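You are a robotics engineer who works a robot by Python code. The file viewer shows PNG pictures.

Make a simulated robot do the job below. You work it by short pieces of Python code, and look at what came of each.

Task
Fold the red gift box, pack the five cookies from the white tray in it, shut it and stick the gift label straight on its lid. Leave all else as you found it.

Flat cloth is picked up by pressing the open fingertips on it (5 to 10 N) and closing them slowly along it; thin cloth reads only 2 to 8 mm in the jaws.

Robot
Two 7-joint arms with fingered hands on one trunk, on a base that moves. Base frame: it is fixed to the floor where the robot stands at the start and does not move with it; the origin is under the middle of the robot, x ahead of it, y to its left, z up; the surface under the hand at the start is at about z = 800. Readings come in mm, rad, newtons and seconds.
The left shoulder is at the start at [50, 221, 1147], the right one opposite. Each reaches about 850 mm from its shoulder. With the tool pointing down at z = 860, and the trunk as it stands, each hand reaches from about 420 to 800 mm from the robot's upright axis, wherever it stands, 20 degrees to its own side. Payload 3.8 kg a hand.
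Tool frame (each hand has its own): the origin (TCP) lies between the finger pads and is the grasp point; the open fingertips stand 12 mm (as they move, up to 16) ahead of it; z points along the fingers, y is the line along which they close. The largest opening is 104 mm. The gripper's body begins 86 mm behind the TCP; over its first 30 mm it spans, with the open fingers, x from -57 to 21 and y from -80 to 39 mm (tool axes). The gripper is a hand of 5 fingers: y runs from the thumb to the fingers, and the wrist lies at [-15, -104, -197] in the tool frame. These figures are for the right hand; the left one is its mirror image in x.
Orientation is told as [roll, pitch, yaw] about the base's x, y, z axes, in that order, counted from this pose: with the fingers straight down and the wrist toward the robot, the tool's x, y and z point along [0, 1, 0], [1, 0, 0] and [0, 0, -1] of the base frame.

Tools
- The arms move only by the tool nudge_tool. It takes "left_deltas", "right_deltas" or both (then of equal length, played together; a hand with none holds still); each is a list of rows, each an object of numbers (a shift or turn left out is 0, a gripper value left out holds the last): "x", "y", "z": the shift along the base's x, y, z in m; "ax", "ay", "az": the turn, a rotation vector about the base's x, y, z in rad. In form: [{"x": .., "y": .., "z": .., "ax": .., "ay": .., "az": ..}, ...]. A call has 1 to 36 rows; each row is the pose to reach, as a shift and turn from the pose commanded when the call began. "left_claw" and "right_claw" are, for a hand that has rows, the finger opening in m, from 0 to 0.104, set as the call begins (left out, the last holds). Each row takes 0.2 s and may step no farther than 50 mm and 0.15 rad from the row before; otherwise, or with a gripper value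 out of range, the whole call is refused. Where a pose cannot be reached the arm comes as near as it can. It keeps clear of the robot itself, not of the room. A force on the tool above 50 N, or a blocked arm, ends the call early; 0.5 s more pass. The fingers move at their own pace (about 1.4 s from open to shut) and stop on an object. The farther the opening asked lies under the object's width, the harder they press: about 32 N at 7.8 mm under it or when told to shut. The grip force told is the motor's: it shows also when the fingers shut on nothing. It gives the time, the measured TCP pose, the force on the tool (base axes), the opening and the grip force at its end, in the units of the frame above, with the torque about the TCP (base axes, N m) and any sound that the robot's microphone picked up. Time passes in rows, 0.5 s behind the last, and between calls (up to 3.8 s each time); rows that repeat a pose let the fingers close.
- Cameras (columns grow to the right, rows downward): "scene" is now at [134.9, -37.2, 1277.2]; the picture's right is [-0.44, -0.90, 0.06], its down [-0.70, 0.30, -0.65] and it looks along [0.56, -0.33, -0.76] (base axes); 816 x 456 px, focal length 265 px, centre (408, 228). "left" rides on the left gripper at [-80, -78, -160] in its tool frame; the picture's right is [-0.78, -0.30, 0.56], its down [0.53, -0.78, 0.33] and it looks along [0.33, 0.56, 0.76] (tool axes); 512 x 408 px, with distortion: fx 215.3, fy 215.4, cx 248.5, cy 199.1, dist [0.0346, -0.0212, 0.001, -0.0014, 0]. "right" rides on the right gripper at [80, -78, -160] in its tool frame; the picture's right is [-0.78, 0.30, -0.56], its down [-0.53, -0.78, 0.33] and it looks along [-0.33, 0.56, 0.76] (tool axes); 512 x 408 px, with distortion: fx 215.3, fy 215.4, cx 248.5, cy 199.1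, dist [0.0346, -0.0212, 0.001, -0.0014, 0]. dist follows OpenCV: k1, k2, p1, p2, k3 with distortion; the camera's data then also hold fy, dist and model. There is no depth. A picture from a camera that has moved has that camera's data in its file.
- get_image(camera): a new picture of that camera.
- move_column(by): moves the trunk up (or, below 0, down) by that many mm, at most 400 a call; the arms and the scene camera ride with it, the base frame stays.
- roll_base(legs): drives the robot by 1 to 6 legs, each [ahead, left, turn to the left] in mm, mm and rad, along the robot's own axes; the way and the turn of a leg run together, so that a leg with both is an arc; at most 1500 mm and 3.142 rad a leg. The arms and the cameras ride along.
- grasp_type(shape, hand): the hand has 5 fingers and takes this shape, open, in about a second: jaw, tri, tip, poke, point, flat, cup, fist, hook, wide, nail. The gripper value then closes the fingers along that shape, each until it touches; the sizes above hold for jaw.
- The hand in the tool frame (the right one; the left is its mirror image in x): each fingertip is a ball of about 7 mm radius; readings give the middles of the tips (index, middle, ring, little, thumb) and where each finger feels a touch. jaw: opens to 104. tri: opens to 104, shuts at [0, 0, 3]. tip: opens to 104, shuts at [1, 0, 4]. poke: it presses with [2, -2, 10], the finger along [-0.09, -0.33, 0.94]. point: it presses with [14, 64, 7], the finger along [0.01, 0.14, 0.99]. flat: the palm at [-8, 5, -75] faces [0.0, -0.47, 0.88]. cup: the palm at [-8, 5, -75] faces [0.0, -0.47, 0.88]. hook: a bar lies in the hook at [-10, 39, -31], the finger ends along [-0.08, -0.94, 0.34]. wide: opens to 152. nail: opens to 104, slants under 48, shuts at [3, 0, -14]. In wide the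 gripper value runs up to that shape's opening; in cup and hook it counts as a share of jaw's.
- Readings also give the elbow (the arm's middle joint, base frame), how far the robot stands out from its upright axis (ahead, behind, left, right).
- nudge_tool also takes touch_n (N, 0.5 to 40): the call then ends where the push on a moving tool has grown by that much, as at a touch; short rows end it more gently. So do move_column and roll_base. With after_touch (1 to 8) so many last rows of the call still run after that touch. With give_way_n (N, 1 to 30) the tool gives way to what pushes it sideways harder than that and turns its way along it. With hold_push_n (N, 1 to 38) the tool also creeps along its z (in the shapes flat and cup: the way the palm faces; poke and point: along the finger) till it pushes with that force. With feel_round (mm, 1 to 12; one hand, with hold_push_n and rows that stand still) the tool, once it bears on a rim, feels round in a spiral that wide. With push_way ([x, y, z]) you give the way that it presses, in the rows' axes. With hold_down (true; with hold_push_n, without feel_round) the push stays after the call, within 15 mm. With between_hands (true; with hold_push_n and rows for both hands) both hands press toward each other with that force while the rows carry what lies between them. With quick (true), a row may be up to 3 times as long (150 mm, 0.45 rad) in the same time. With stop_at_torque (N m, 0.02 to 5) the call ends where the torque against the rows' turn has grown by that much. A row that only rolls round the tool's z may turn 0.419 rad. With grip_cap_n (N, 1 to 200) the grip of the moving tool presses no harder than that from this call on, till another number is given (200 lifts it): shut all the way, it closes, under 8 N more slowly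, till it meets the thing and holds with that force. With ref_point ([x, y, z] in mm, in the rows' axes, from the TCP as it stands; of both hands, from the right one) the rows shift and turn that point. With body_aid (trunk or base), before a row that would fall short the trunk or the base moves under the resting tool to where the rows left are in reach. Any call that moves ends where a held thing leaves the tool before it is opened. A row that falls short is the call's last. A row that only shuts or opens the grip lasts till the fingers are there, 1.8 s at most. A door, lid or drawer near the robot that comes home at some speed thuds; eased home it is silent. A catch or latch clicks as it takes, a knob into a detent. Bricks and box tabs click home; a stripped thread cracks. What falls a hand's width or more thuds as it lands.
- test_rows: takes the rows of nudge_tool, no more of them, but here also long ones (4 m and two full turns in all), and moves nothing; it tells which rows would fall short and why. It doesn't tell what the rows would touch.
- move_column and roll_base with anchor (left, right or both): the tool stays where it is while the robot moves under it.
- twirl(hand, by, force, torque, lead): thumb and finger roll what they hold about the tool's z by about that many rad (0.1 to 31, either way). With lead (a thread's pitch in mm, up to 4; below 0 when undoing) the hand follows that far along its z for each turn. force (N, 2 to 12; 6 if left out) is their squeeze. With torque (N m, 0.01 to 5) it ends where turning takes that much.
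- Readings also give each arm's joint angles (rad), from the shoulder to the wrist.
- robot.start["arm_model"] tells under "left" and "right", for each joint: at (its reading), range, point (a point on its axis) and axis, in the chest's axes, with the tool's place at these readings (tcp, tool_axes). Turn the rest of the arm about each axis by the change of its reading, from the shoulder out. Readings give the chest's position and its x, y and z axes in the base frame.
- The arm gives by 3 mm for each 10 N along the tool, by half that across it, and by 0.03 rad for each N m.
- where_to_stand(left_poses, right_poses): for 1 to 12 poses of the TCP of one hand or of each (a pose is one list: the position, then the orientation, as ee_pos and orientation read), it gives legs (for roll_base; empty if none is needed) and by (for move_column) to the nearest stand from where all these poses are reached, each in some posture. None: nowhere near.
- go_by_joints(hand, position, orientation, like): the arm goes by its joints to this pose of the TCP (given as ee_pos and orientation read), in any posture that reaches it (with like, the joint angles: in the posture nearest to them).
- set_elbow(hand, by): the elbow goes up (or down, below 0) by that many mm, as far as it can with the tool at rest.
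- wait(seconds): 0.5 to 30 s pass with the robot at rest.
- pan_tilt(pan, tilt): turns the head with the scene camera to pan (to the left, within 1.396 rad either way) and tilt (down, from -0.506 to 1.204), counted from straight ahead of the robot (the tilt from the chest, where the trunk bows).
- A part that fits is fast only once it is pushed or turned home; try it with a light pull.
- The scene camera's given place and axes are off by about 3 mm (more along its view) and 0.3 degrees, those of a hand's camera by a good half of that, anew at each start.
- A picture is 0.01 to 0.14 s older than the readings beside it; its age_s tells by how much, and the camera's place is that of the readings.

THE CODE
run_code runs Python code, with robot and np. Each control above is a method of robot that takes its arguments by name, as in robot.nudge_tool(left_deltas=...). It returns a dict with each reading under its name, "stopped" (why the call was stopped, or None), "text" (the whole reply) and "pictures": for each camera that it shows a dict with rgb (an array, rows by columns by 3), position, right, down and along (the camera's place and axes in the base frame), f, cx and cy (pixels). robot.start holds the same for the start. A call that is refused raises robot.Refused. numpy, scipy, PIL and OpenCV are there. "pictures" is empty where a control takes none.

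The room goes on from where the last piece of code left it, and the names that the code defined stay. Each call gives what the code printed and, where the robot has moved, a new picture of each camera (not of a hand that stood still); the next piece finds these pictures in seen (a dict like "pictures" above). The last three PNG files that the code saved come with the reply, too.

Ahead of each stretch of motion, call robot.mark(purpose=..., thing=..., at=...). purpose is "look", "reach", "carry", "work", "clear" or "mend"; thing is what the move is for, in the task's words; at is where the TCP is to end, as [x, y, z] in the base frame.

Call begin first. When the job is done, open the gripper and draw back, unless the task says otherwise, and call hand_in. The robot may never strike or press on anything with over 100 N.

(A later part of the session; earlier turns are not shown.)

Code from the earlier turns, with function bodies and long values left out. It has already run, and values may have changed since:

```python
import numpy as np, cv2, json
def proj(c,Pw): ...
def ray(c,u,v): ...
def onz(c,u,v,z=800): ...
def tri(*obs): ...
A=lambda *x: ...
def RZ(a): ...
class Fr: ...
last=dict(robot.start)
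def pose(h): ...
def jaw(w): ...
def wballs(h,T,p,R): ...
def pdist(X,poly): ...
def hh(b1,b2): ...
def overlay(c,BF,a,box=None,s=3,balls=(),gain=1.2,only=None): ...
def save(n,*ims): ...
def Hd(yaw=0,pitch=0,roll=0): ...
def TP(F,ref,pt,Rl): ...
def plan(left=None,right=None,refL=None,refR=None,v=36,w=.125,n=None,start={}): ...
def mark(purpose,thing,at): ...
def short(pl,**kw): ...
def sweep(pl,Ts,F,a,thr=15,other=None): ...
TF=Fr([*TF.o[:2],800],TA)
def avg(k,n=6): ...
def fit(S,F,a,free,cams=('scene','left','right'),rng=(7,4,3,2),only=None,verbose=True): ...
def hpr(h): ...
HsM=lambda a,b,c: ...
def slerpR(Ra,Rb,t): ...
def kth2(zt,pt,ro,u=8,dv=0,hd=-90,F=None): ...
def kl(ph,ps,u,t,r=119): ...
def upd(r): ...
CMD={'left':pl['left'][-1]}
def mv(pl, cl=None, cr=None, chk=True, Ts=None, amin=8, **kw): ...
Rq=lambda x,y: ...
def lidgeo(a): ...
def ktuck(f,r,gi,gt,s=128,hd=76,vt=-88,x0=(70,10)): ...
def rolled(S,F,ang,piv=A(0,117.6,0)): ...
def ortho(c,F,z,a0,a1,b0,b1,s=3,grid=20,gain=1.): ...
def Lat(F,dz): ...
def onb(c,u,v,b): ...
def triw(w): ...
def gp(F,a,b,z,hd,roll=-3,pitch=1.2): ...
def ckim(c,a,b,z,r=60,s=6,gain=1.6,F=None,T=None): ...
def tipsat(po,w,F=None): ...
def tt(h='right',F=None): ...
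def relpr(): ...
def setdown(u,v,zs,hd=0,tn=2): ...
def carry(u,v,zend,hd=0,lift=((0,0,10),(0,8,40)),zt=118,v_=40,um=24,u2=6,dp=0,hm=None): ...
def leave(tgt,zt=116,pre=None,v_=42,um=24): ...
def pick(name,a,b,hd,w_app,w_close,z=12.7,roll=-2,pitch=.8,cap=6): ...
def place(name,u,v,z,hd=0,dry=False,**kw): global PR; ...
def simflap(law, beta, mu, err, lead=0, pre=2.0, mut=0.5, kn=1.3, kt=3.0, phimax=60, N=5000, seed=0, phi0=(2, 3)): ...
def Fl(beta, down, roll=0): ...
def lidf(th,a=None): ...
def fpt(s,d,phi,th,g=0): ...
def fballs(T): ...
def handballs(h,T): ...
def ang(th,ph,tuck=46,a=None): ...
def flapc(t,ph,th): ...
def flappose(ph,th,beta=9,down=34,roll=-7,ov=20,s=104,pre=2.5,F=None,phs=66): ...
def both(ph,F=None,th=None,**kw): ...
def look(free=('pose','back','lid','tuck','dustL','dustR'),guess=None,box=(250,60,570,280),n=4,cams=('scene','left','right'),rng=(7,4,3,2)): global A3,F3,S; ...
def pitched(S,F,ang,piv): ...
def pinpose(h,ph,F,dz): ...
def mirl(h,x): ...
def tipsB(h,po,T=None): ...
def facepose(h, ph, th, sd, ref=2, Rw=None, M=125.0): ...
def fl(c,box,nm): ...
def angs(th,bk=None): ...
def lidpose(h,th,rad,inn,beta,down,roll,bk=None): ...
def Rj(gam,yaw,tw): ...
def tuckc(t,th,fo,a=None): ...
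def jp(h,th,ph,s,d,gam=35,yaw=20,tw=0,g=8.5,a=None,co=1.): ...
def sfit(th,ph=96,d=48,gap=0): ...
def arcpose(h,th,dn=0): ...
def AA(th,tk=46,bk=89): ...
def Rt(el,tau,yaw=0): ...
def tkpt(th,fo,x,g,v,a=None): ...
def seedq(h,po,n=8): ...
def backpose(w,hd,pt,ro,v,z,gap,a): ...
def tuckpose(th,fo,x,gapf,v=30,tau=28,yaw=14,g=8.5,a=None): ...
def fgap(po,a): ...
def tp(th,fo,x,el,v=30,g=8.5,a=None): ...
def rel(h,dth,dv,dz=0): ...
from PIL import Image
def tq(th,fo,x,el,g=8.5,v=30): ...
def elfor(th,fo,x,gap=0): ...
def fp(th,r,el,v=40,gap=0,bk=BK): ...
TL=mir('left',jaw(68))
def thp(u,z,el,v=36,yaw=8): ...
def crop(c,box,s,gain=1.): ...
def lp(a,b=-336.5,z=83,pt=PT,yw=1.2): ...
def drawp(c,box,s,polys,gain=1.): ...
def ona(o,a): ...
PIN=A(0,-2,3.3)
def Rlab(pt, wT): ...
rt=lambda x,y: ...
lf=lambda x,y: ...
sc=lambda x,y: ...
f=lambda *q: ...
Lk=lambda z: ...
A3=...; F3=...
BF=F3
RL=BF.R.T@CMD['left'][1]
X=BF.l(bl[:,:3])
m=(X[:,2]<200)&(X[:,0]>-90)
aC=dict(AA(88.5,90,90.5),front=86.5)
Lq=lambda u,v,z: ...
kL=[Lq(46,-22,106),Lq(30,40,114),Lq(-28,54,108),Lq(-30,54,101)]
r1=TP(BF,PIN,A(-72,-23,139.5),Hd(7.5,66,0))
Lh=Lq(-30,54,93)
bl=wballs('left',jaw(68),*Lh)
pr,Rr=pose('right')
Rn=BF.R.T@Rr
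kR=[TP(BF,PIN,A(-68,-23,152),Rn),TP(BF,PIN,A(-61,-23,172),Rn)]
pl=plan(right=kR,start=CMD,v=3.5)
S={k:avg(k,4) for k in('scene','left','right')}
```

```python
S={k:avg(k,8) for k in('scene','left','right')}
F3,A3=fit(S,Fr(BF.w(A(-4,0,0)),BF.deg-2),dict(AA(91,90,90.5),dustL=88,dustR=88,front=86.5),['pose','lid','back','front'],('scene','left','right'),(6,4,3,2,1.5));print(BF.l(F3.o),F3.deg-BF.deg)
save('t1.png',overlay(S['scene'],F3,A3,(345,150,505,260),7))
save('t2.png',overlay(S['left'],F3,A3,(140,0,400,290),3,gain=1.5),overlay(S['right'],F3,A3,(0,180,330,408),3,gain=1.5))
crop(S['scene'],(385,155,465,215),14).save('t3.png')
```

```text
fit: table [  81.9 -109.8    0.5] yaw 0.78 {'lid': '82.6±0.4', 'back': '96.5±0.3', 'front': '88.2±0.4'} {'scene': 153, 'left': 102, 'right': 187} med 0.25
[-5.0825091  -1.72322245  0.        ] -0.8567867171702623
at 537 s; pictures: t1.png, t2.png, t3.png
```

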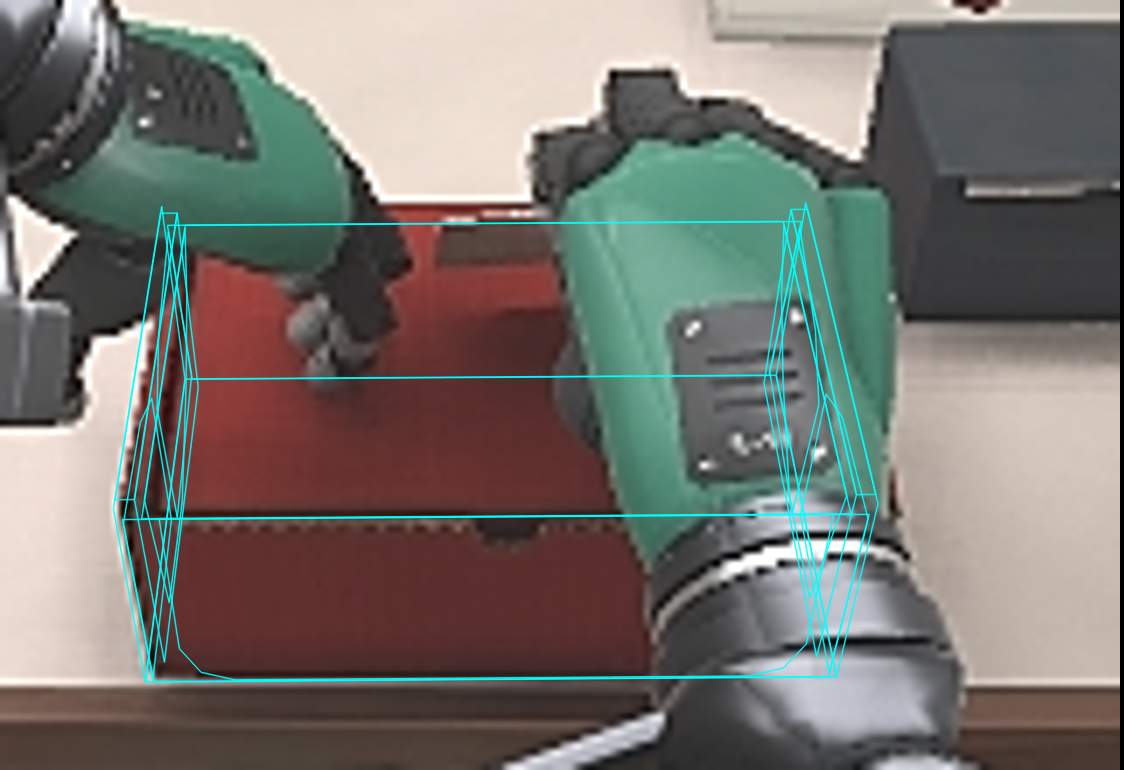

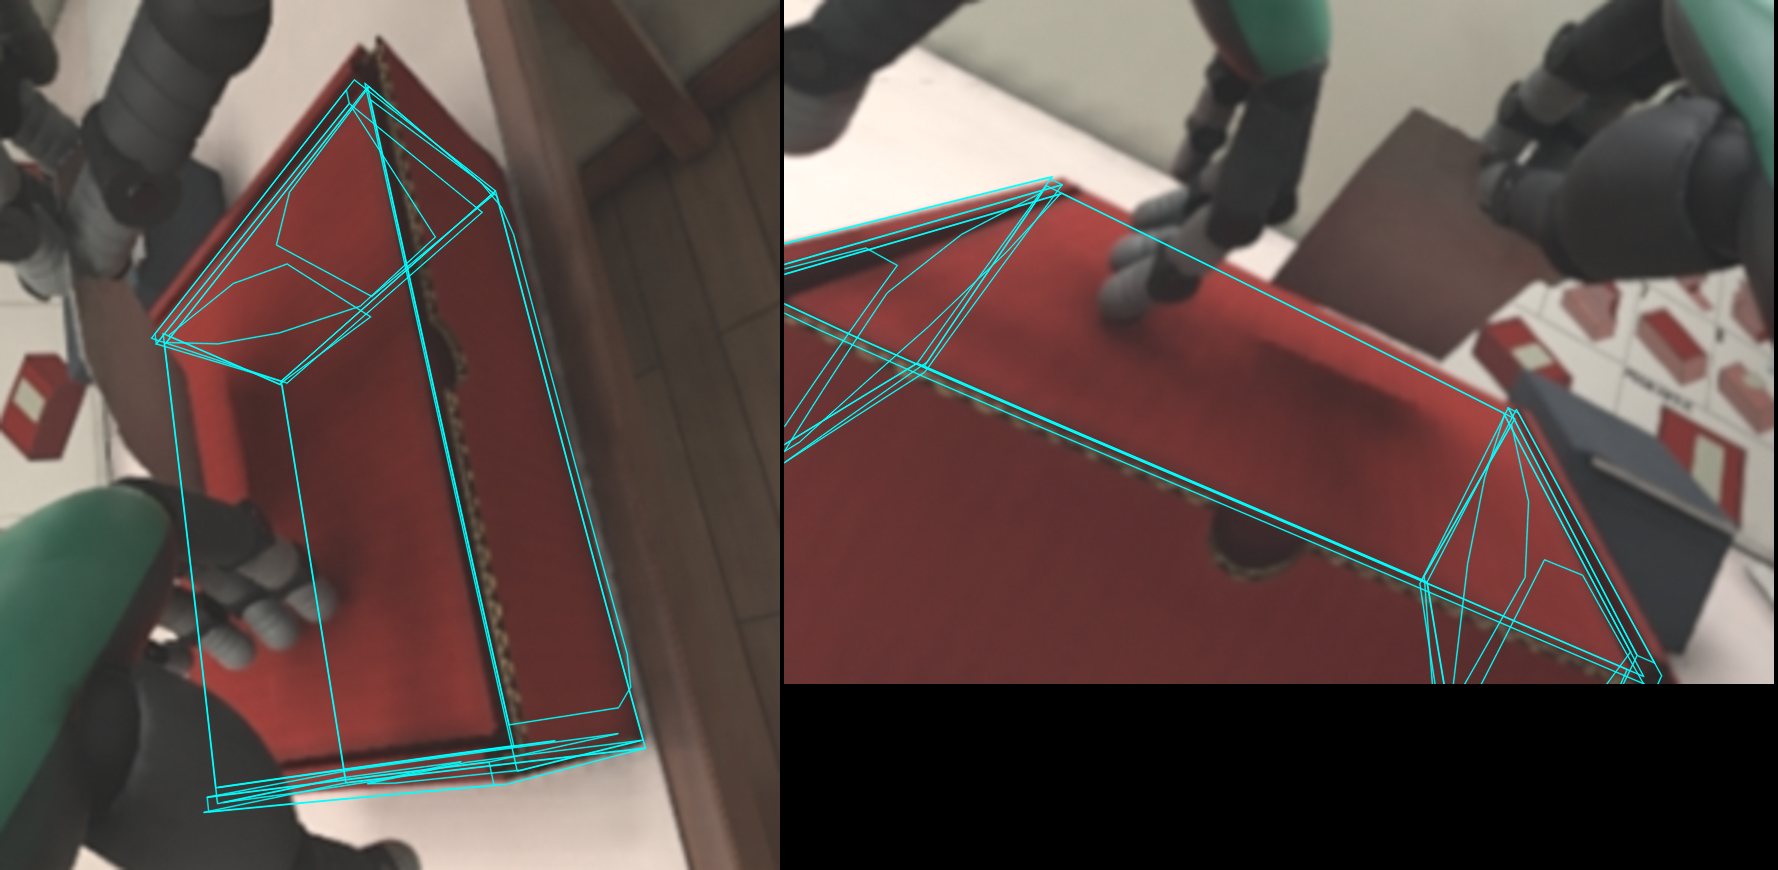

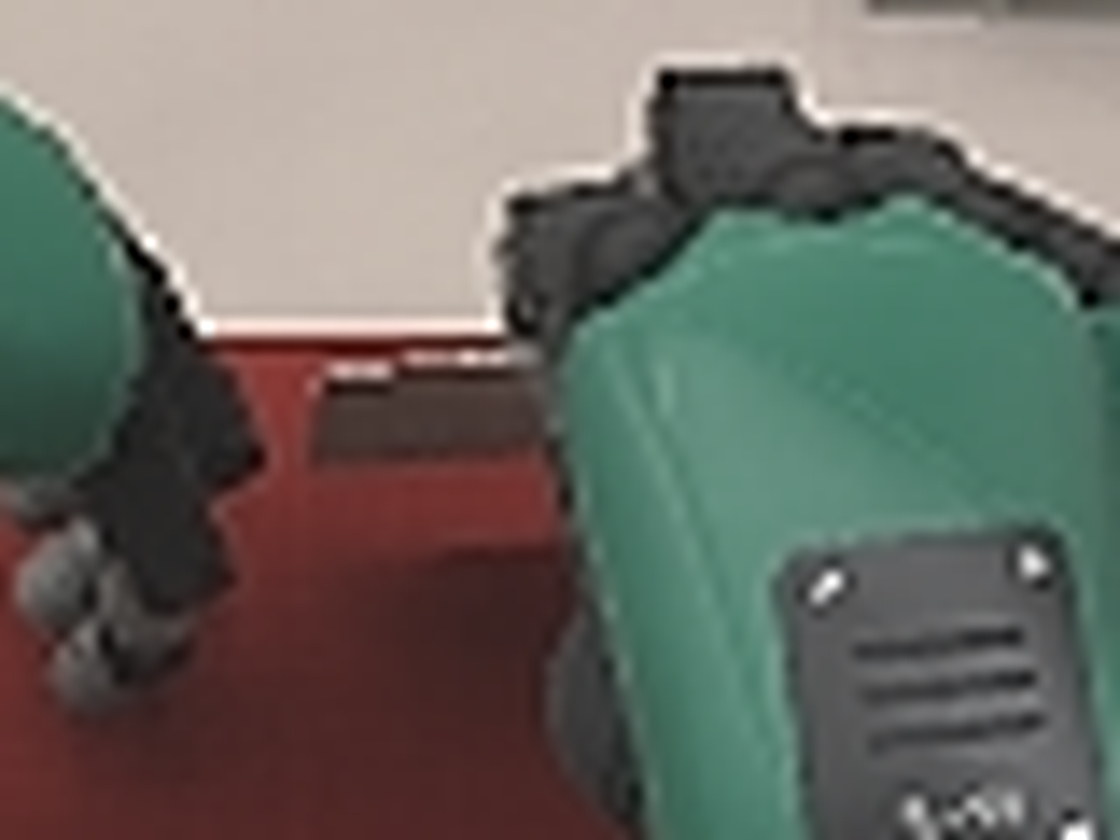

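```python
lf=lambda x,y:(S['left'],x/4+150-.5,y/4-.5)
crop(S['right'],(0,200,340,408),4,1.8).save('t2.png')
crop(S['scene'],(345,165,505,260),8,1.3).save('t3.png')
for nm,q,z in [('frontTopR',(465,50),884),('ridgeFR',(440,62),888),('footR',(632,228),800),('footL',(818,992),800),('frontTopL',(662,1022),884),('lidFL',(620,980),882),('lidFR',(452,118),882)]:
    print(nm,BF.l(onz(*lf(*q),z)).round(1),TF.l(onz(*lf(*q),z)).round(1))
for dy in (-2,-4):
    F4,A4=fit(S,Fr(BF.w(A(-5,-4,0)),BF.deg+dy),dict(AA(91.5,90,90.5),dustL=88,dustR=88,front=86),['pose'],('scene','left','right'),(6,4,3,2,1.5));print(BF.l(F4.o),F4.deg-BF.deg)
save('t1.png',overlay(S['left'],F4,A4,(140,0,400,290),3,gain=1.5),overlay(S['right'],F4,A4,(0,180,330,408),3,gain=1.5))
```

```text
frontTopR [ -97.  -122.8   83.5] [  -6.5 -233.5   84. ]
ridgeFR [ -91.8 -121.9   87.5] [  -1.4 -232.4   88. ]
footR [ -89.7 -124.3   -0.5] [   0.8 -234.7    0. ]
footL [-80.1 115.8  -0.5] [3.5 5.6 0. ]
frontTopL [-87.3 113.5  83.5] [-3.6  3.  84. ]
lidFL [-78.7 104.5  81.5] [ 5.2 -5.7 82. ]
lidFR [ -87.5 -112.8   81.5] [   2.7 -223.2   82. ]
fit: table [  79.9 -112.1    0.5] yaw -0.34 {} {'scene': 147, 'left': 178, 'right': 215} med 0.35
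[-7.1177944  -3.95458504  0.        ] -1.982819811898036
fit: table [  79.8 -112.1    0.5] yaw -0.43 {} {'scene': 147, 'left': 176, 'right': 214} med 0.34
[-7.16570518 -4.01470398  0.        ] -2.0654328572717873
at 537 s; pictures: t2.png, t3.png, t1.png
```

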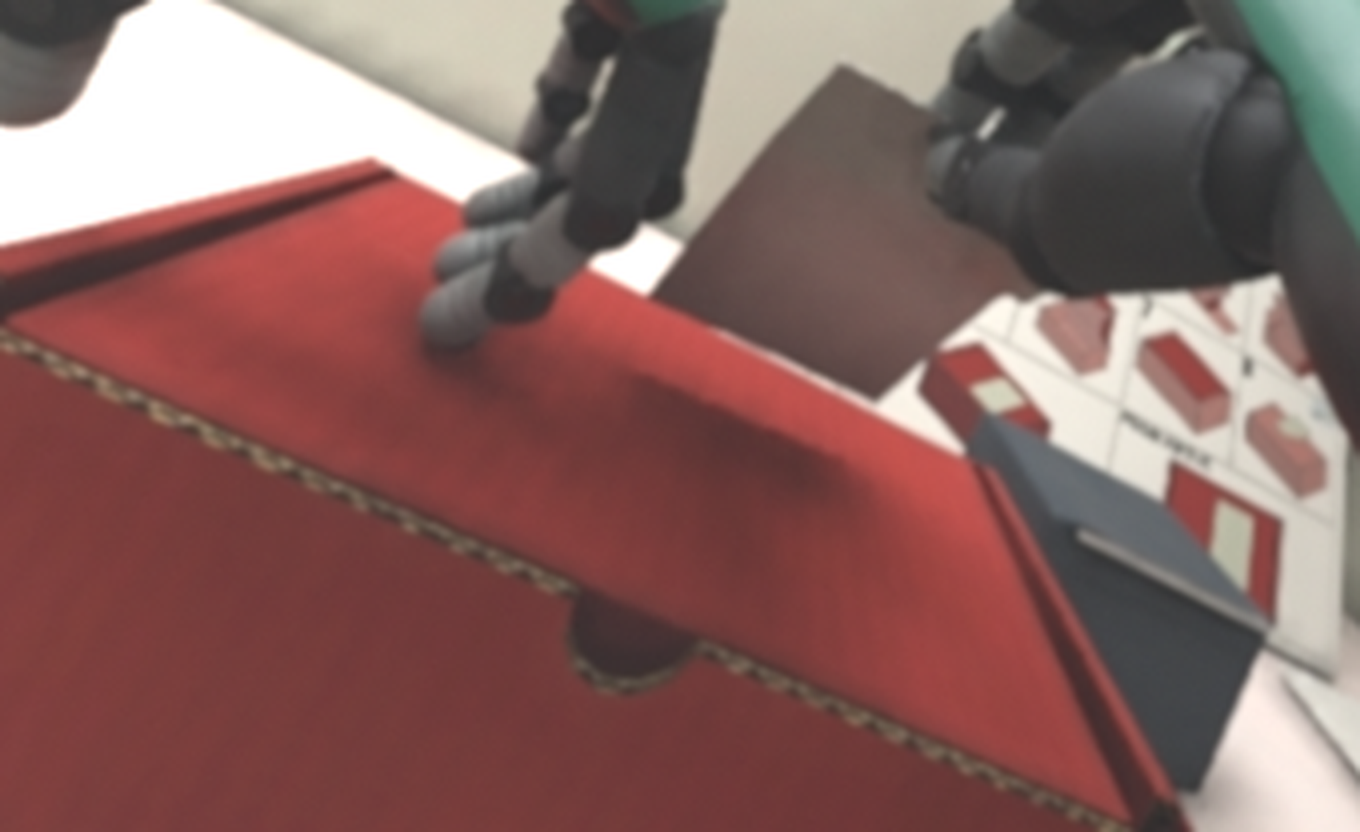

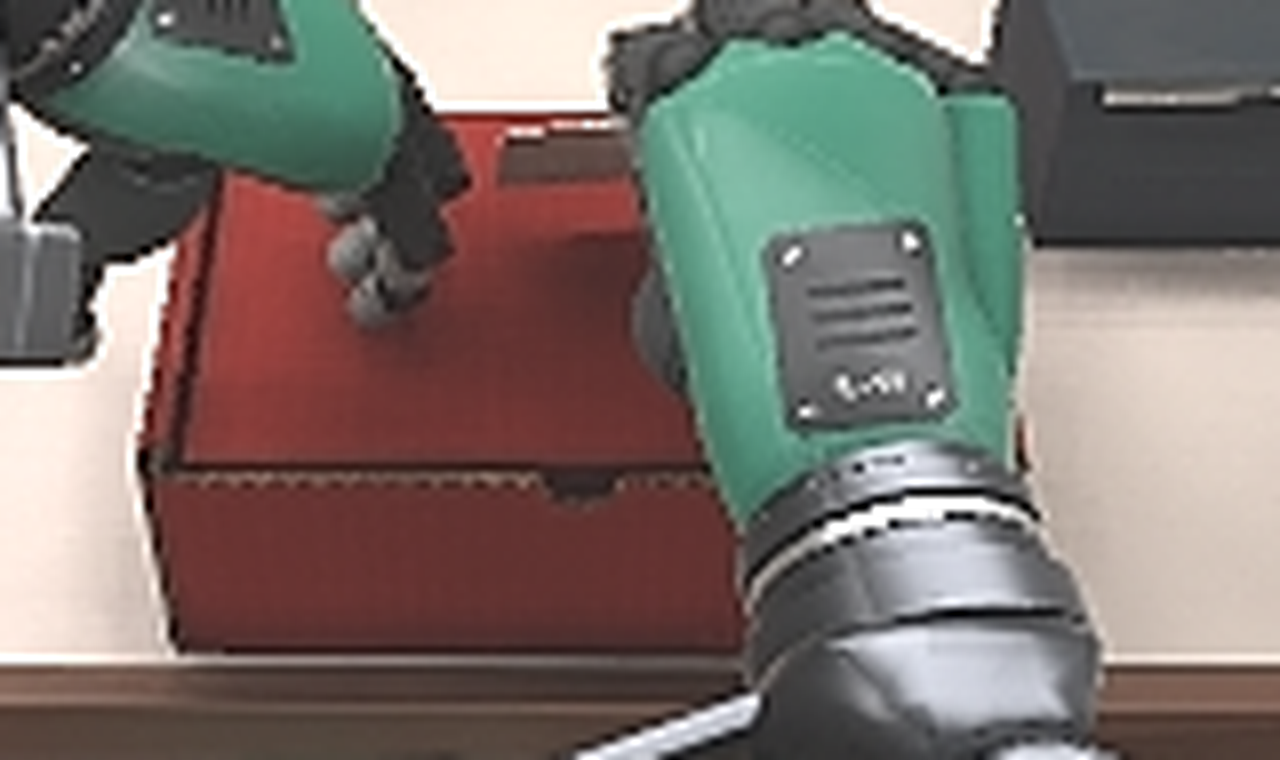

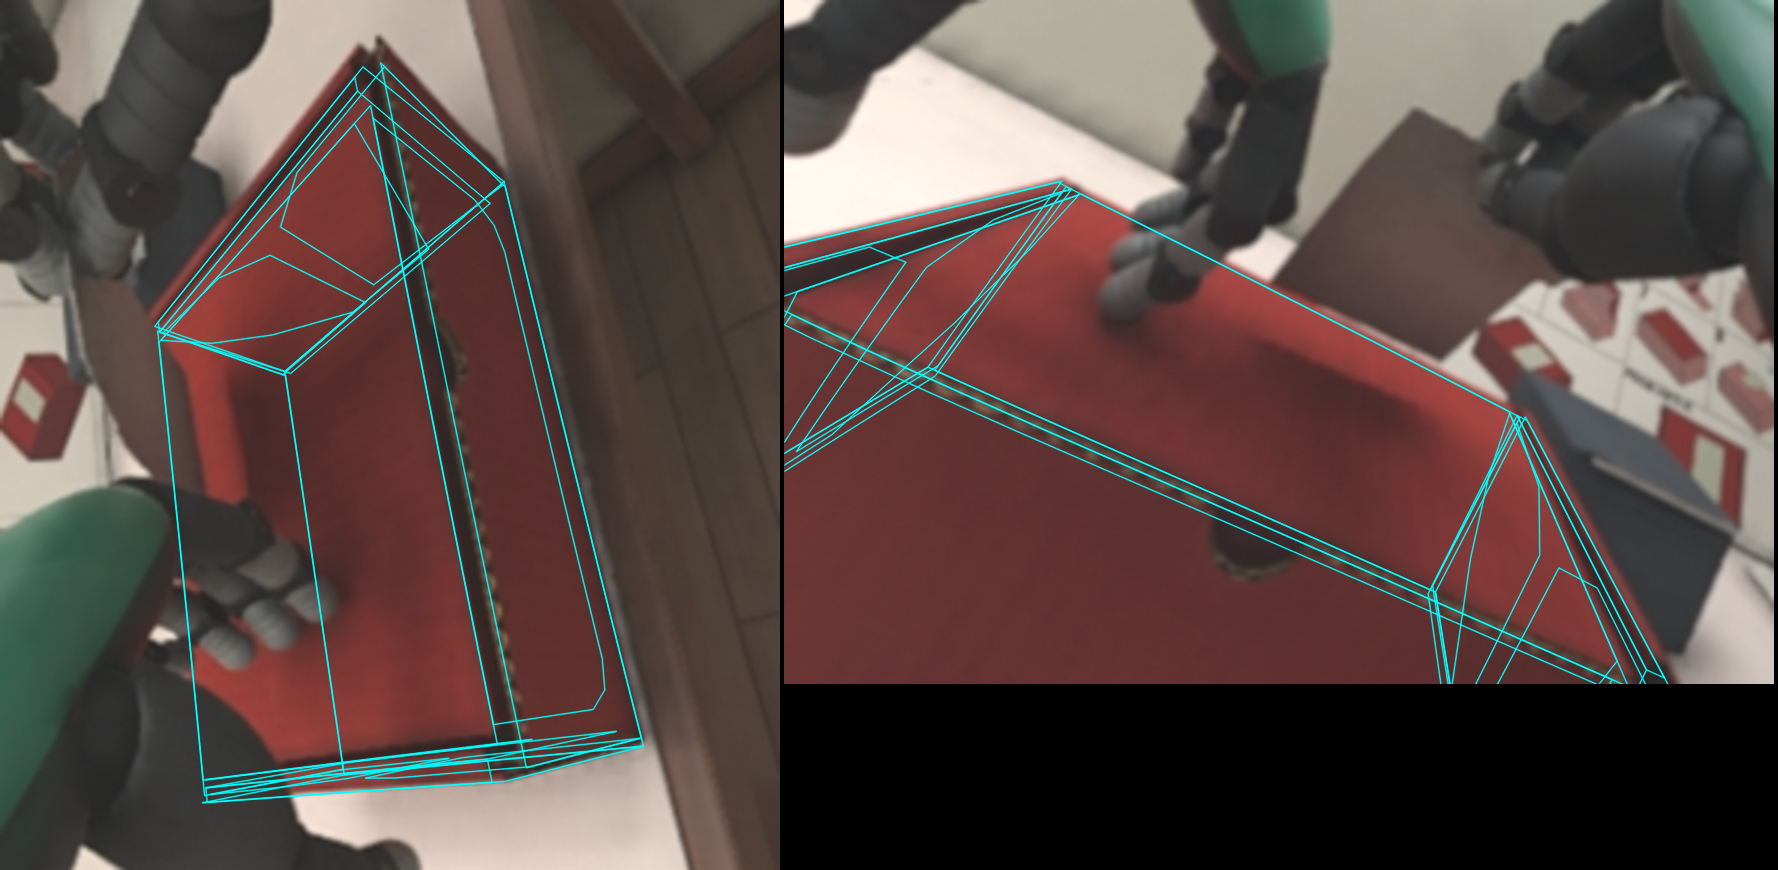

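```python
BF=Fr(F4.o,F4.deg-0.1);AN=dict(A4);aC=dict(AA(91.5,90,90.5),front=86)
rt=lambda x,y:(S['right'],x/6+130-.5,y/6+170-.5)
sc=lambda x,y:(S['scene'],x/14+385-.5,y/14+155-.5)
p,R=pose('right');Q={}
for n,obs in dict(farL=[rt(194,629),sc(311,467)],nearL=[rt(480,273),sc(322,372)],farR=[rt(535,780),lf(207,490)],nearR=[rt(775,625),lf(72,200)]).items():
    q,e=tri(*obs);Q[n]=q;print(n,BF.l(q).round(1),np.round(e,1),'tool',(R.T@(q-p)).round(1))
print(np.linalg.norm(Q['farL']-Q['farR']),np.linalg.norm(Q['farL']-Q['nearL']),BF.l(p+R@PIN),hpr('right'))
crop(S['left'],(150,30,240,180),8,1.8).save('t1.png')
```

```text
farL [ 21.7  21.3 100. ] [0.6 0.6] tool [ 29.2 -36.4 107.8]
nearL [-59.5  17.1 179.7] [0.5 0.5] tool [39.3  3.5  1.6]
farR [ 15.5 -49.3 106.9] [1.8 1.8] tool [-39.2 -37.3  88.2]
nearR [-46.  -55.8 163.8] [7.9 7.9] tool [-34.8 -10.4   8.7]
71.22492442684727 113.83409329409594 [-53.46533161 -21.76733613 173.83095682] (np.float64(9.9), np.float64(66.0), np.float64(0.3))
at 537 s; pictures: t1.png
```

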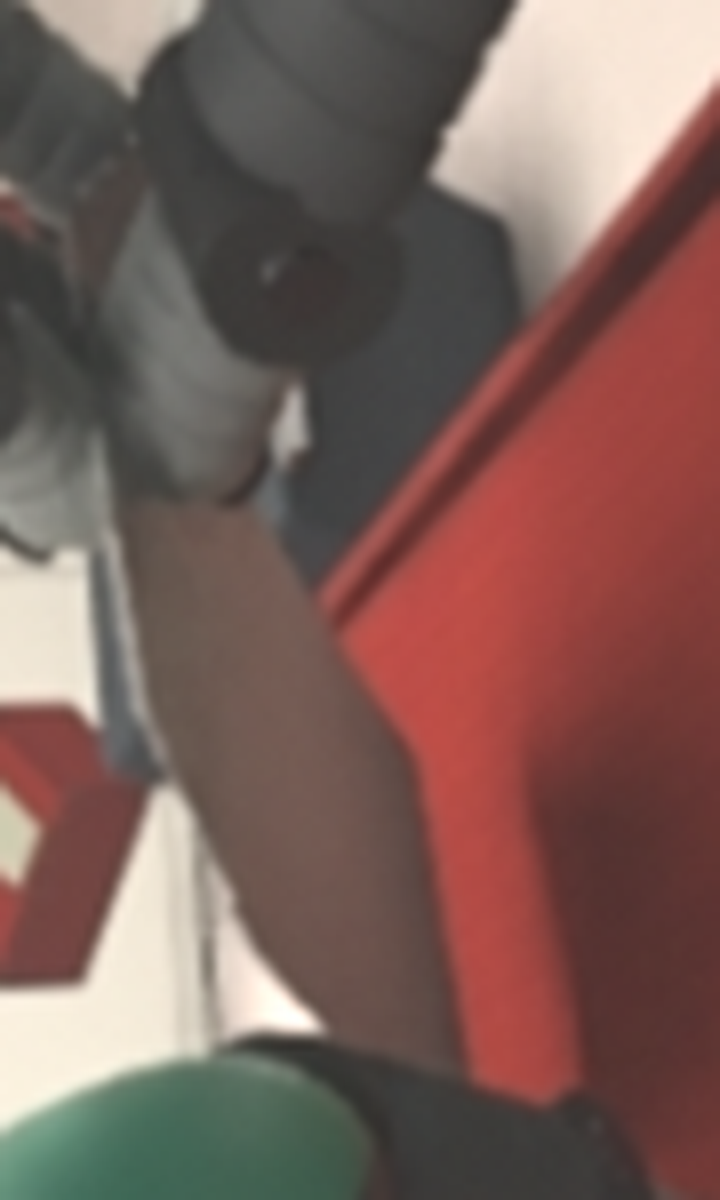

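```python
def edgeline(c,p0,p1,hw=3,n=24,ch=None):
    # refine a straight edge near p0-p1 (pixels); returns the plane normal through the camera and end rays
    im=np.asarray(c['rgb'],np.float32);p0=np.array(p0,float);p1=np.array(p1,float);d=(p1-p0)/np.linalg.norm(p1-p0);nn=A(-d[1],d[0]);pts=[]
    from scipy.ndimage import map_coordinates as mc
    for t in np.linspace(.06,.94,n):
        q=p0+(p1-p0)*t;ss=np.arange(-hw,hw+.01,.1);X=q+ss[:,None]*nn
        v=np.stack([mc(im[...,k],[X[:,1],X[:,0]],order=3,mode='nearest') for k in range(3)],1);g=np.linalg.norm(np.gradient(v if ch is None else v@np.array(ch,float)[:,None],axis=0),axis=1)
        w=np.clip(g-.6*g.max(),0,None);pts.append(q+nn*(w@ss)/w.sum())
    Dd=np.array([ray(c,*q)[1] for q in pts]);keep=np.ones(len(Dd),bool)
    for _ in range(3):
        nr=np.linalg.svd(Dd[keep])[2][-1];e=np.abs(Dd@nr)*c['f'];keep=e<max(.35,2*np.median(e))
    return nr,np.array(c['position']),float(np.median(e))
E=[edgeline(S['right'],rt(300,675)[1:],rt(535,780)[1:]),edgeline(S['scene'],sc(320,467)[1:],sc(545,457)[1:],hw=2),edgeline(S['left'],(413/8+149.5,762/8+29.5),(473/8+149.5,1085/8+29.5))]
for i,j in((0,1),(0,2),(1,2)):
    w=np.cross(E[i][0],E[j][0]);s=np.linalg.norm(w);w=BF.R.T@w/s;w*=np.sign(w[1]);print(i,j,round(s,2),'yaw',np.degrees(-w[0]).round(1),'roll',np.degrees(w[2]).round(1))
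w=BF.R.T@np.linalg.svd(np.array([e[0] for e in E]))[2][-1];w*=np.sign(w[1]);print(w.round(3),[e[2] for e in E])
ch=BF.R.T@(Q['farL']-Q['nearL']);print(ch,np.degrees(ch@w/np.linalg.norm(ch)))
```

```text
0 1 0.39 yaw 2.8 roll -0.6
0 2 0.33 yaw 5.8 roll 0.2
1 2 0.07 yaw -9.3 roll -10.0
[-0.067  0.998 -0.007] [0.06633945544268707, 0.03822626236058413, 0.05202540689129992]
[ 81.17525836   4.27296767 -79.69014979] -0.31448971768793565
at 537 s; pictures: none, as the robot has not moved
```

```python
p,R=pose('right');CMD['right']=(p,R);Rn=RZ(-3.4)@BF.R.T@R
farT=R.T@(BF.w(A(24,-16.8,100.3))-p)
hov=TP(BF,farT,A(56,-18,93),Rn);ph=BF.l(hov[0]+hov[1]@PIN);print(ph)
vv=ph[1]
kR=[hov,TP(BF,PIN,A(-22.3,vv,158),Rn),TP(BF,PIN,A(-32,vv,146),Rn),TP(BF,PIN,A(-39.5,vv,135),Rn),TP(BF,PIN,A(-46,vv,121),Rn)]
pR=plan(right=kR,start=CMD,v=10)['right'];NR=len(pR)
RL=Hd(-72,-8,20);Lq=lambda u,v,z:TP(BF,TL[0],A(u,v,z),RL)
CMD['left']=pose('left');l0=BF.l(CMD['left'][0]+CMD['left'][1]@TL[0]);print(l0,NR)
N=NR+3
pL=plan(left=[Lq(l0[0],l0[1]+4,104),Lq(15,66,116),Lq(38,40,120),Lq(38,-18,113)],start=CMD,n=N)['left']
pl={'right':pR+[pR[-1]]*3,'left':pL}
print(short(pl),sweep(pl,{'right':jaw(0),'left':jaw(68)},BF,aC,thr=9))
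for i in range(N):
    pn=BF.l(pl['right'][i][0]+pl['right'][i][1]@PIN);h_=min(pn[2]-85,73.5);fe=A(pn[0]+np.sqrt(107.5**2-h_**2),0,pn[2]-h_)
    poly=np.array([[pn[0],-56,pn[2]+5],[fe[0],-56,fe[2]+3],[fe[0],21,fe[2]+3],[pn[0],21,pn[2]+5]])
    b=wballs('left',jaw(68),*pL[i]);print(i,pn.round(0),BF.l(pL[i][0]+pL[i][1]@TL[0]).round(0),round((pdist(BF.l(b[:,:3]),poly)-b[:,3]).min()))
```

```text
[-21.62357399 -18.36440487 166.53095682]
[-24.5660028   56.10487794  90.98893739] 10
N=13 every row is in reach {'l:lid': (8, 'i2', 0), 'hands': (41, 'palm', 'i2', 0)}
0 [-47. -21. 174.] [-25.  58.  97.] 12
1 [-33. -20. 172.] [-23.  60. 106.] 14
2 [-25. -19. 170.] [-12.  63. 110.] 15
3 [-22. -18. 166.] [  3.  65. 114.] 19
4 [-23. -18. 157.] [ 15.  66. 116.] 21
5 [-29. -18. 149.] [ 24.  61. 118.] 25
6 [-35. -18. 142.] [ 33.  49. 120.] 24
7 [-40. -18. 133.] [ 39.  38. 120.] 19
8 [-45. -18. 125.] [ 42.  26. 120.] 17
9 [-46. -18. 121.] [ 43.  14. 119.] 17
10 [-46. -18. 121.] [ 43.   1. 117.] 16
11 [-46. -18. 121.] [ 40. -12. 114.] 12
12 [-46. -18. 121.] [ 38. -18. 113.] 10
at 537 s; pictures: scene
```

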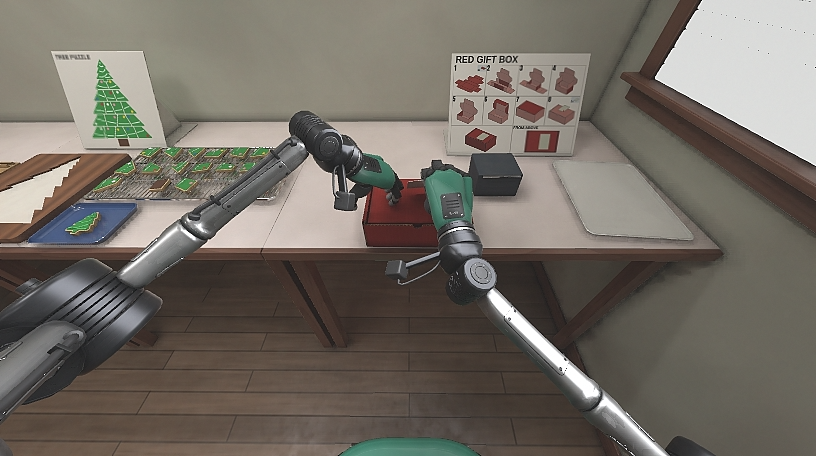

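```python
mark('carry','gift label',kR[-1][0])
r=mv(pl)
tt('right',BF);tt('left',BF)
S={k:avg(k,6) for k in('scene','left','right')}
crop(S['right'],(100,150,330,330),5,1.6).save('t2.png')
Image.fromarray(ortho(S['left'],BF,85,-100,100,-130,130,s=4,grid=20,gain=1.3)).save('t1.png')
crop(S['scene'],(355,150,485,250),10).save('t3.png')
```

```text
stopped: None t 540.3
  right B [-48.9 -18.4 122.7] F [-0.4  0.2 -0.4] M [-0.02  0.02  0.03] w 0.0 g 12.3 q [ 0.3  0.3 -0.7  1.9  1.8  0.7 -1.6]
  left B [ 27.5  20.8 122.6] F [ 0.2 -0.7 -0.5] M [0.   0.03 0.01] w 69.3 g 0.1 q [ 1.3  0.2 -1.   1.2  1.  -1.2 -0.6]
  > right_touch: [[6.3, 0.3, 2.1], [-11.0, 1.1, 2.6], -, -, [1.0, 0.2, 3.5]]
  > left joints allow a turn about the tool's z of: [0.698, -2.443]
  > right joints allow a turn about the tool's z of: [1.222, -1.92]
  > stops so far: 1
  off right [-0.7  0.2 -1.5] 0.1
right tips [[-45.6, -10.9, 125.6], [-41.6, -28.4, 126.9], [-48.7, -18.2, 117.0]] touch [[-47.5, -11.9, 122.1], [-44.8, -29.0, 122.6], None, None, [-45.7, -17.0, 121.5]]
left tips [[37.8, -19.1, 111.4], [53.6, -13.9, 116.7], [13.2, 60.6, 126.4]] touch [None, None, None, None, None]
at 540 s; pictures: scene, right, left, t2.png, t1.png, t3.png
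```

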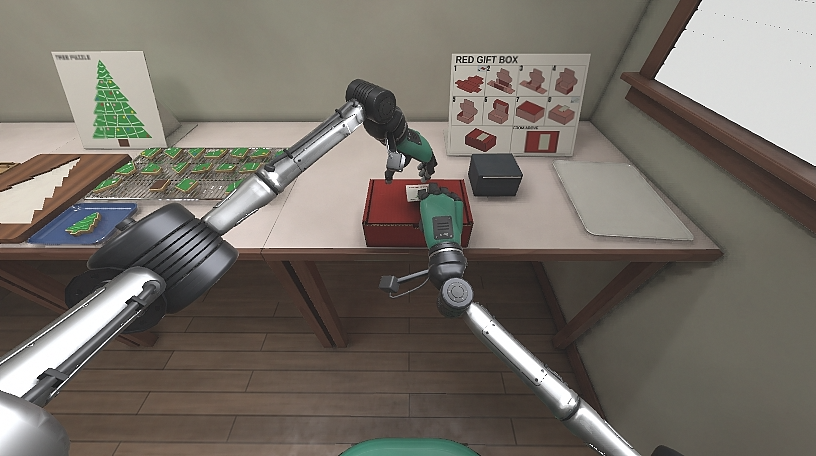

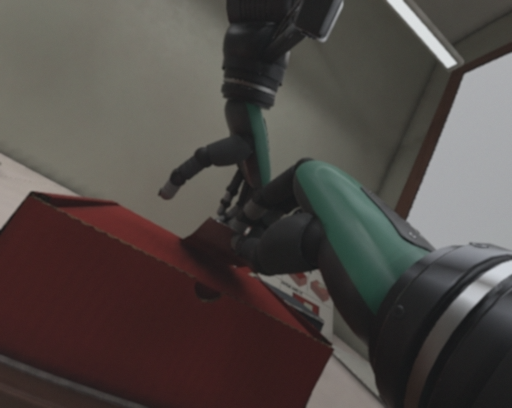

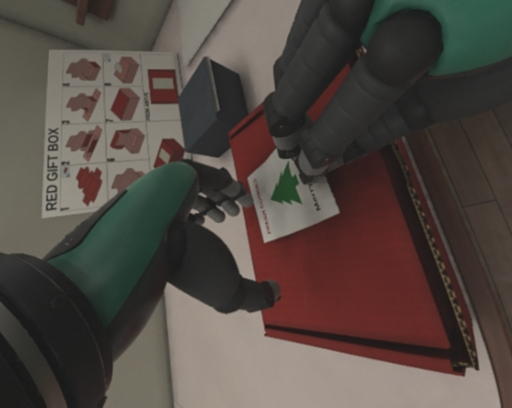

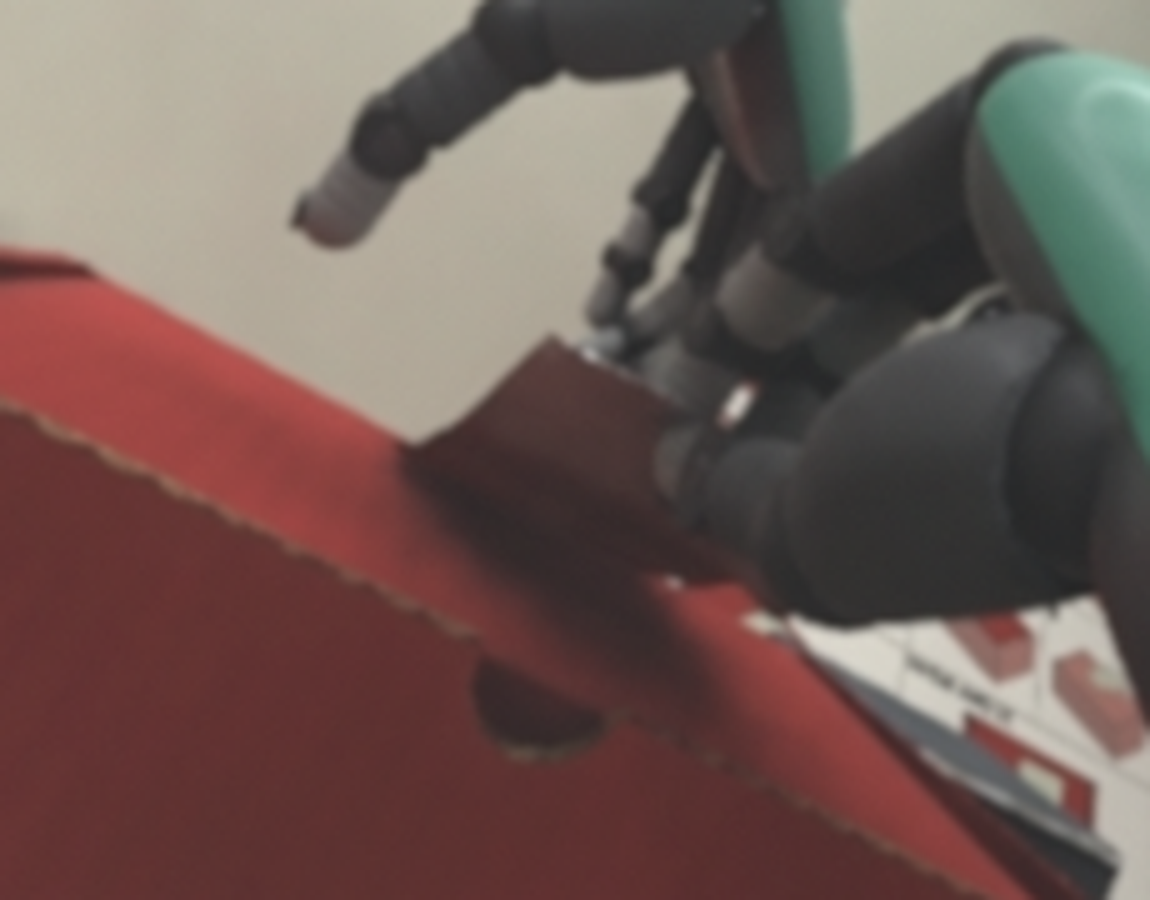

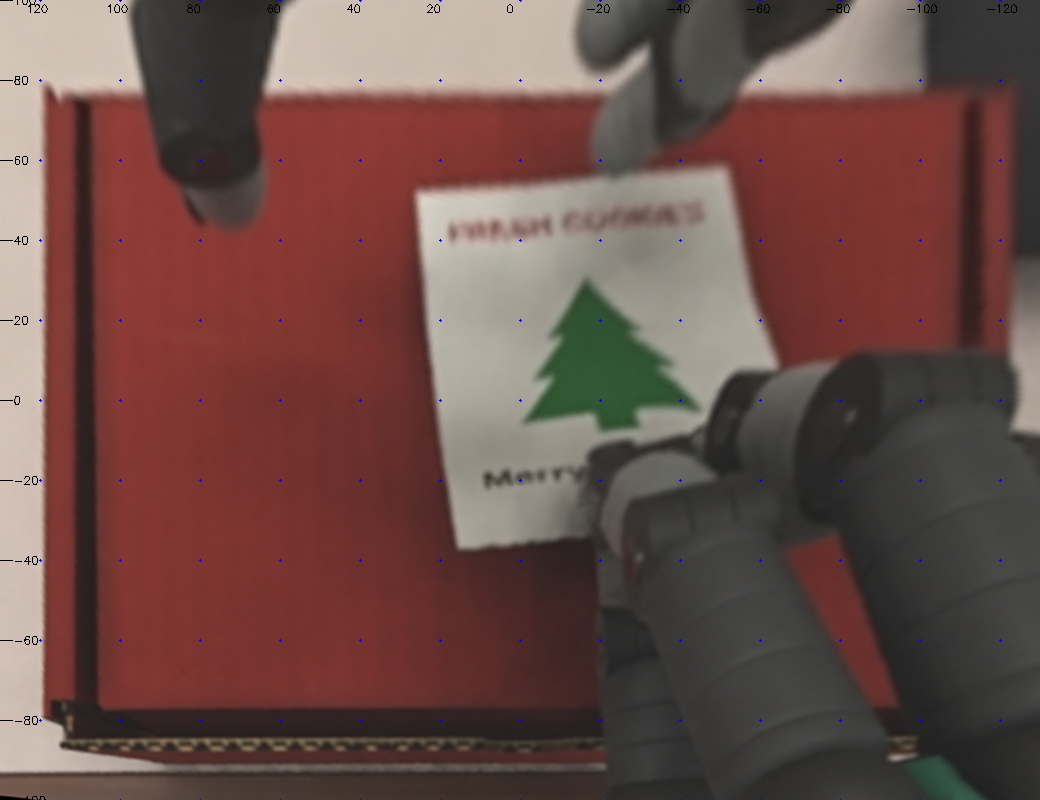

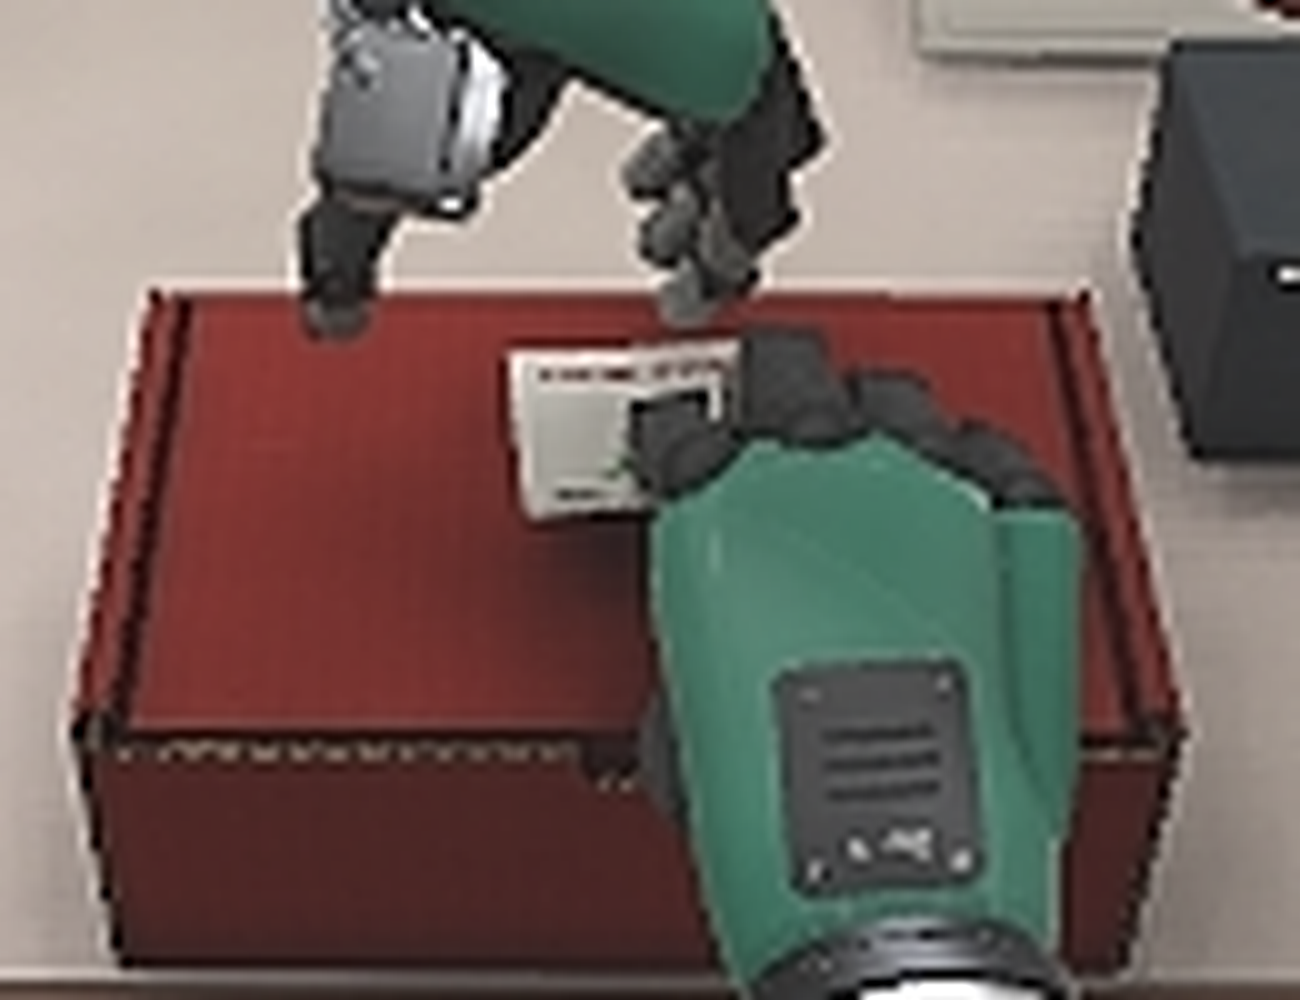

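```python
lo=lambda u,v,z=85:(S['left'],*proj(S['left'],BF.w(A(u,v,z))))
rt=lambda x,y:(S['right'],x/5+100-.5,y/5+150-.5)
sc=lambda x,y:(S['scene'],x/10+355-.5,y/10+150-.5)
p,R=pose('right');Q={}
for n,obs in dict(farL=[lo(52.4,26.2),sc(508,352)],nearL=[lo(-37.2,15.6),sc(529,521)],nearL3=[lo(-37.2,15.6),sc(529,521),rt(553,335)],lidBL=[lo(75.5,107),sc(192,299)],lidBR=[lo(76,-110),sc(1046,300)]).items():
    q,e=tri(*obs);Q[n]=q;print(n,BF.l(q).round(1),np.round(e,1),'tool',(R.T@(q-p)).round(1))
def wfit(E):
    w=BF.R.T@np.linalg.svd(np.array([e[0] for e in E]))[2][-1];w*=np.sign(w[1]);return 'yaw %.1f roll %.1f'%(np.degrees(-w[0]),np.degrees(w[2])),[round(e[2],2) for e in E]
EN=[edgeline(S['left'],lo(-37.2,15)[1:],lo(-34,-15)[1:],hw=2),edgeline(S['right'],rt(556,337)[1:],rt(665,408)[1:],hw=2)]
print('near edge',wfit(EN))
EF=edgeline(S['left'],lo(52.4,25)[1:],lo(58.7,-51)[1:],hw=2);print('far(L)+near(R)',wfit([EF,EN[1]]),'far(L)+near(L)',wfit([EF,EN[0]]))
crop(S['right'],(165,200,265,290),11,2.6).save('t1.png')
crop(S['left'],(235,140,345,250),9,1.4).save('t2.png')
```

```text
farL [47.8 25.6 90. ] [0.9 0.9] tool [ 32.7  11.3 105.6]
nearL [-55.1  18.7 124.6] [0.7 0.7] tool [37.5  0.7 -2.5]
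nearL3 [-55.6  18.6 125.3] [0.9 0.6 0.2] tool [37.5  1.1 -3.3]
lidBL [ 71.1 105.2  88.7] [0.2 0.2] tool [109.2  22.8 135.5]
lidBR [  78.3 -111.6   84. ] [0.8 0.8] tool [-107.    12.5  121.4]
near edge ('yaw 5.2 roll -2.6', [0.12, 0.23])
far(L)+near(R) ('yaw 2.6 roll -2.5', [0.09, 0.23]) far(L)+near(L) ('yaw 7.4 roll 2.4', [0.09, 0.12])
at 540 s; pictures: t1.png, t2.png
```

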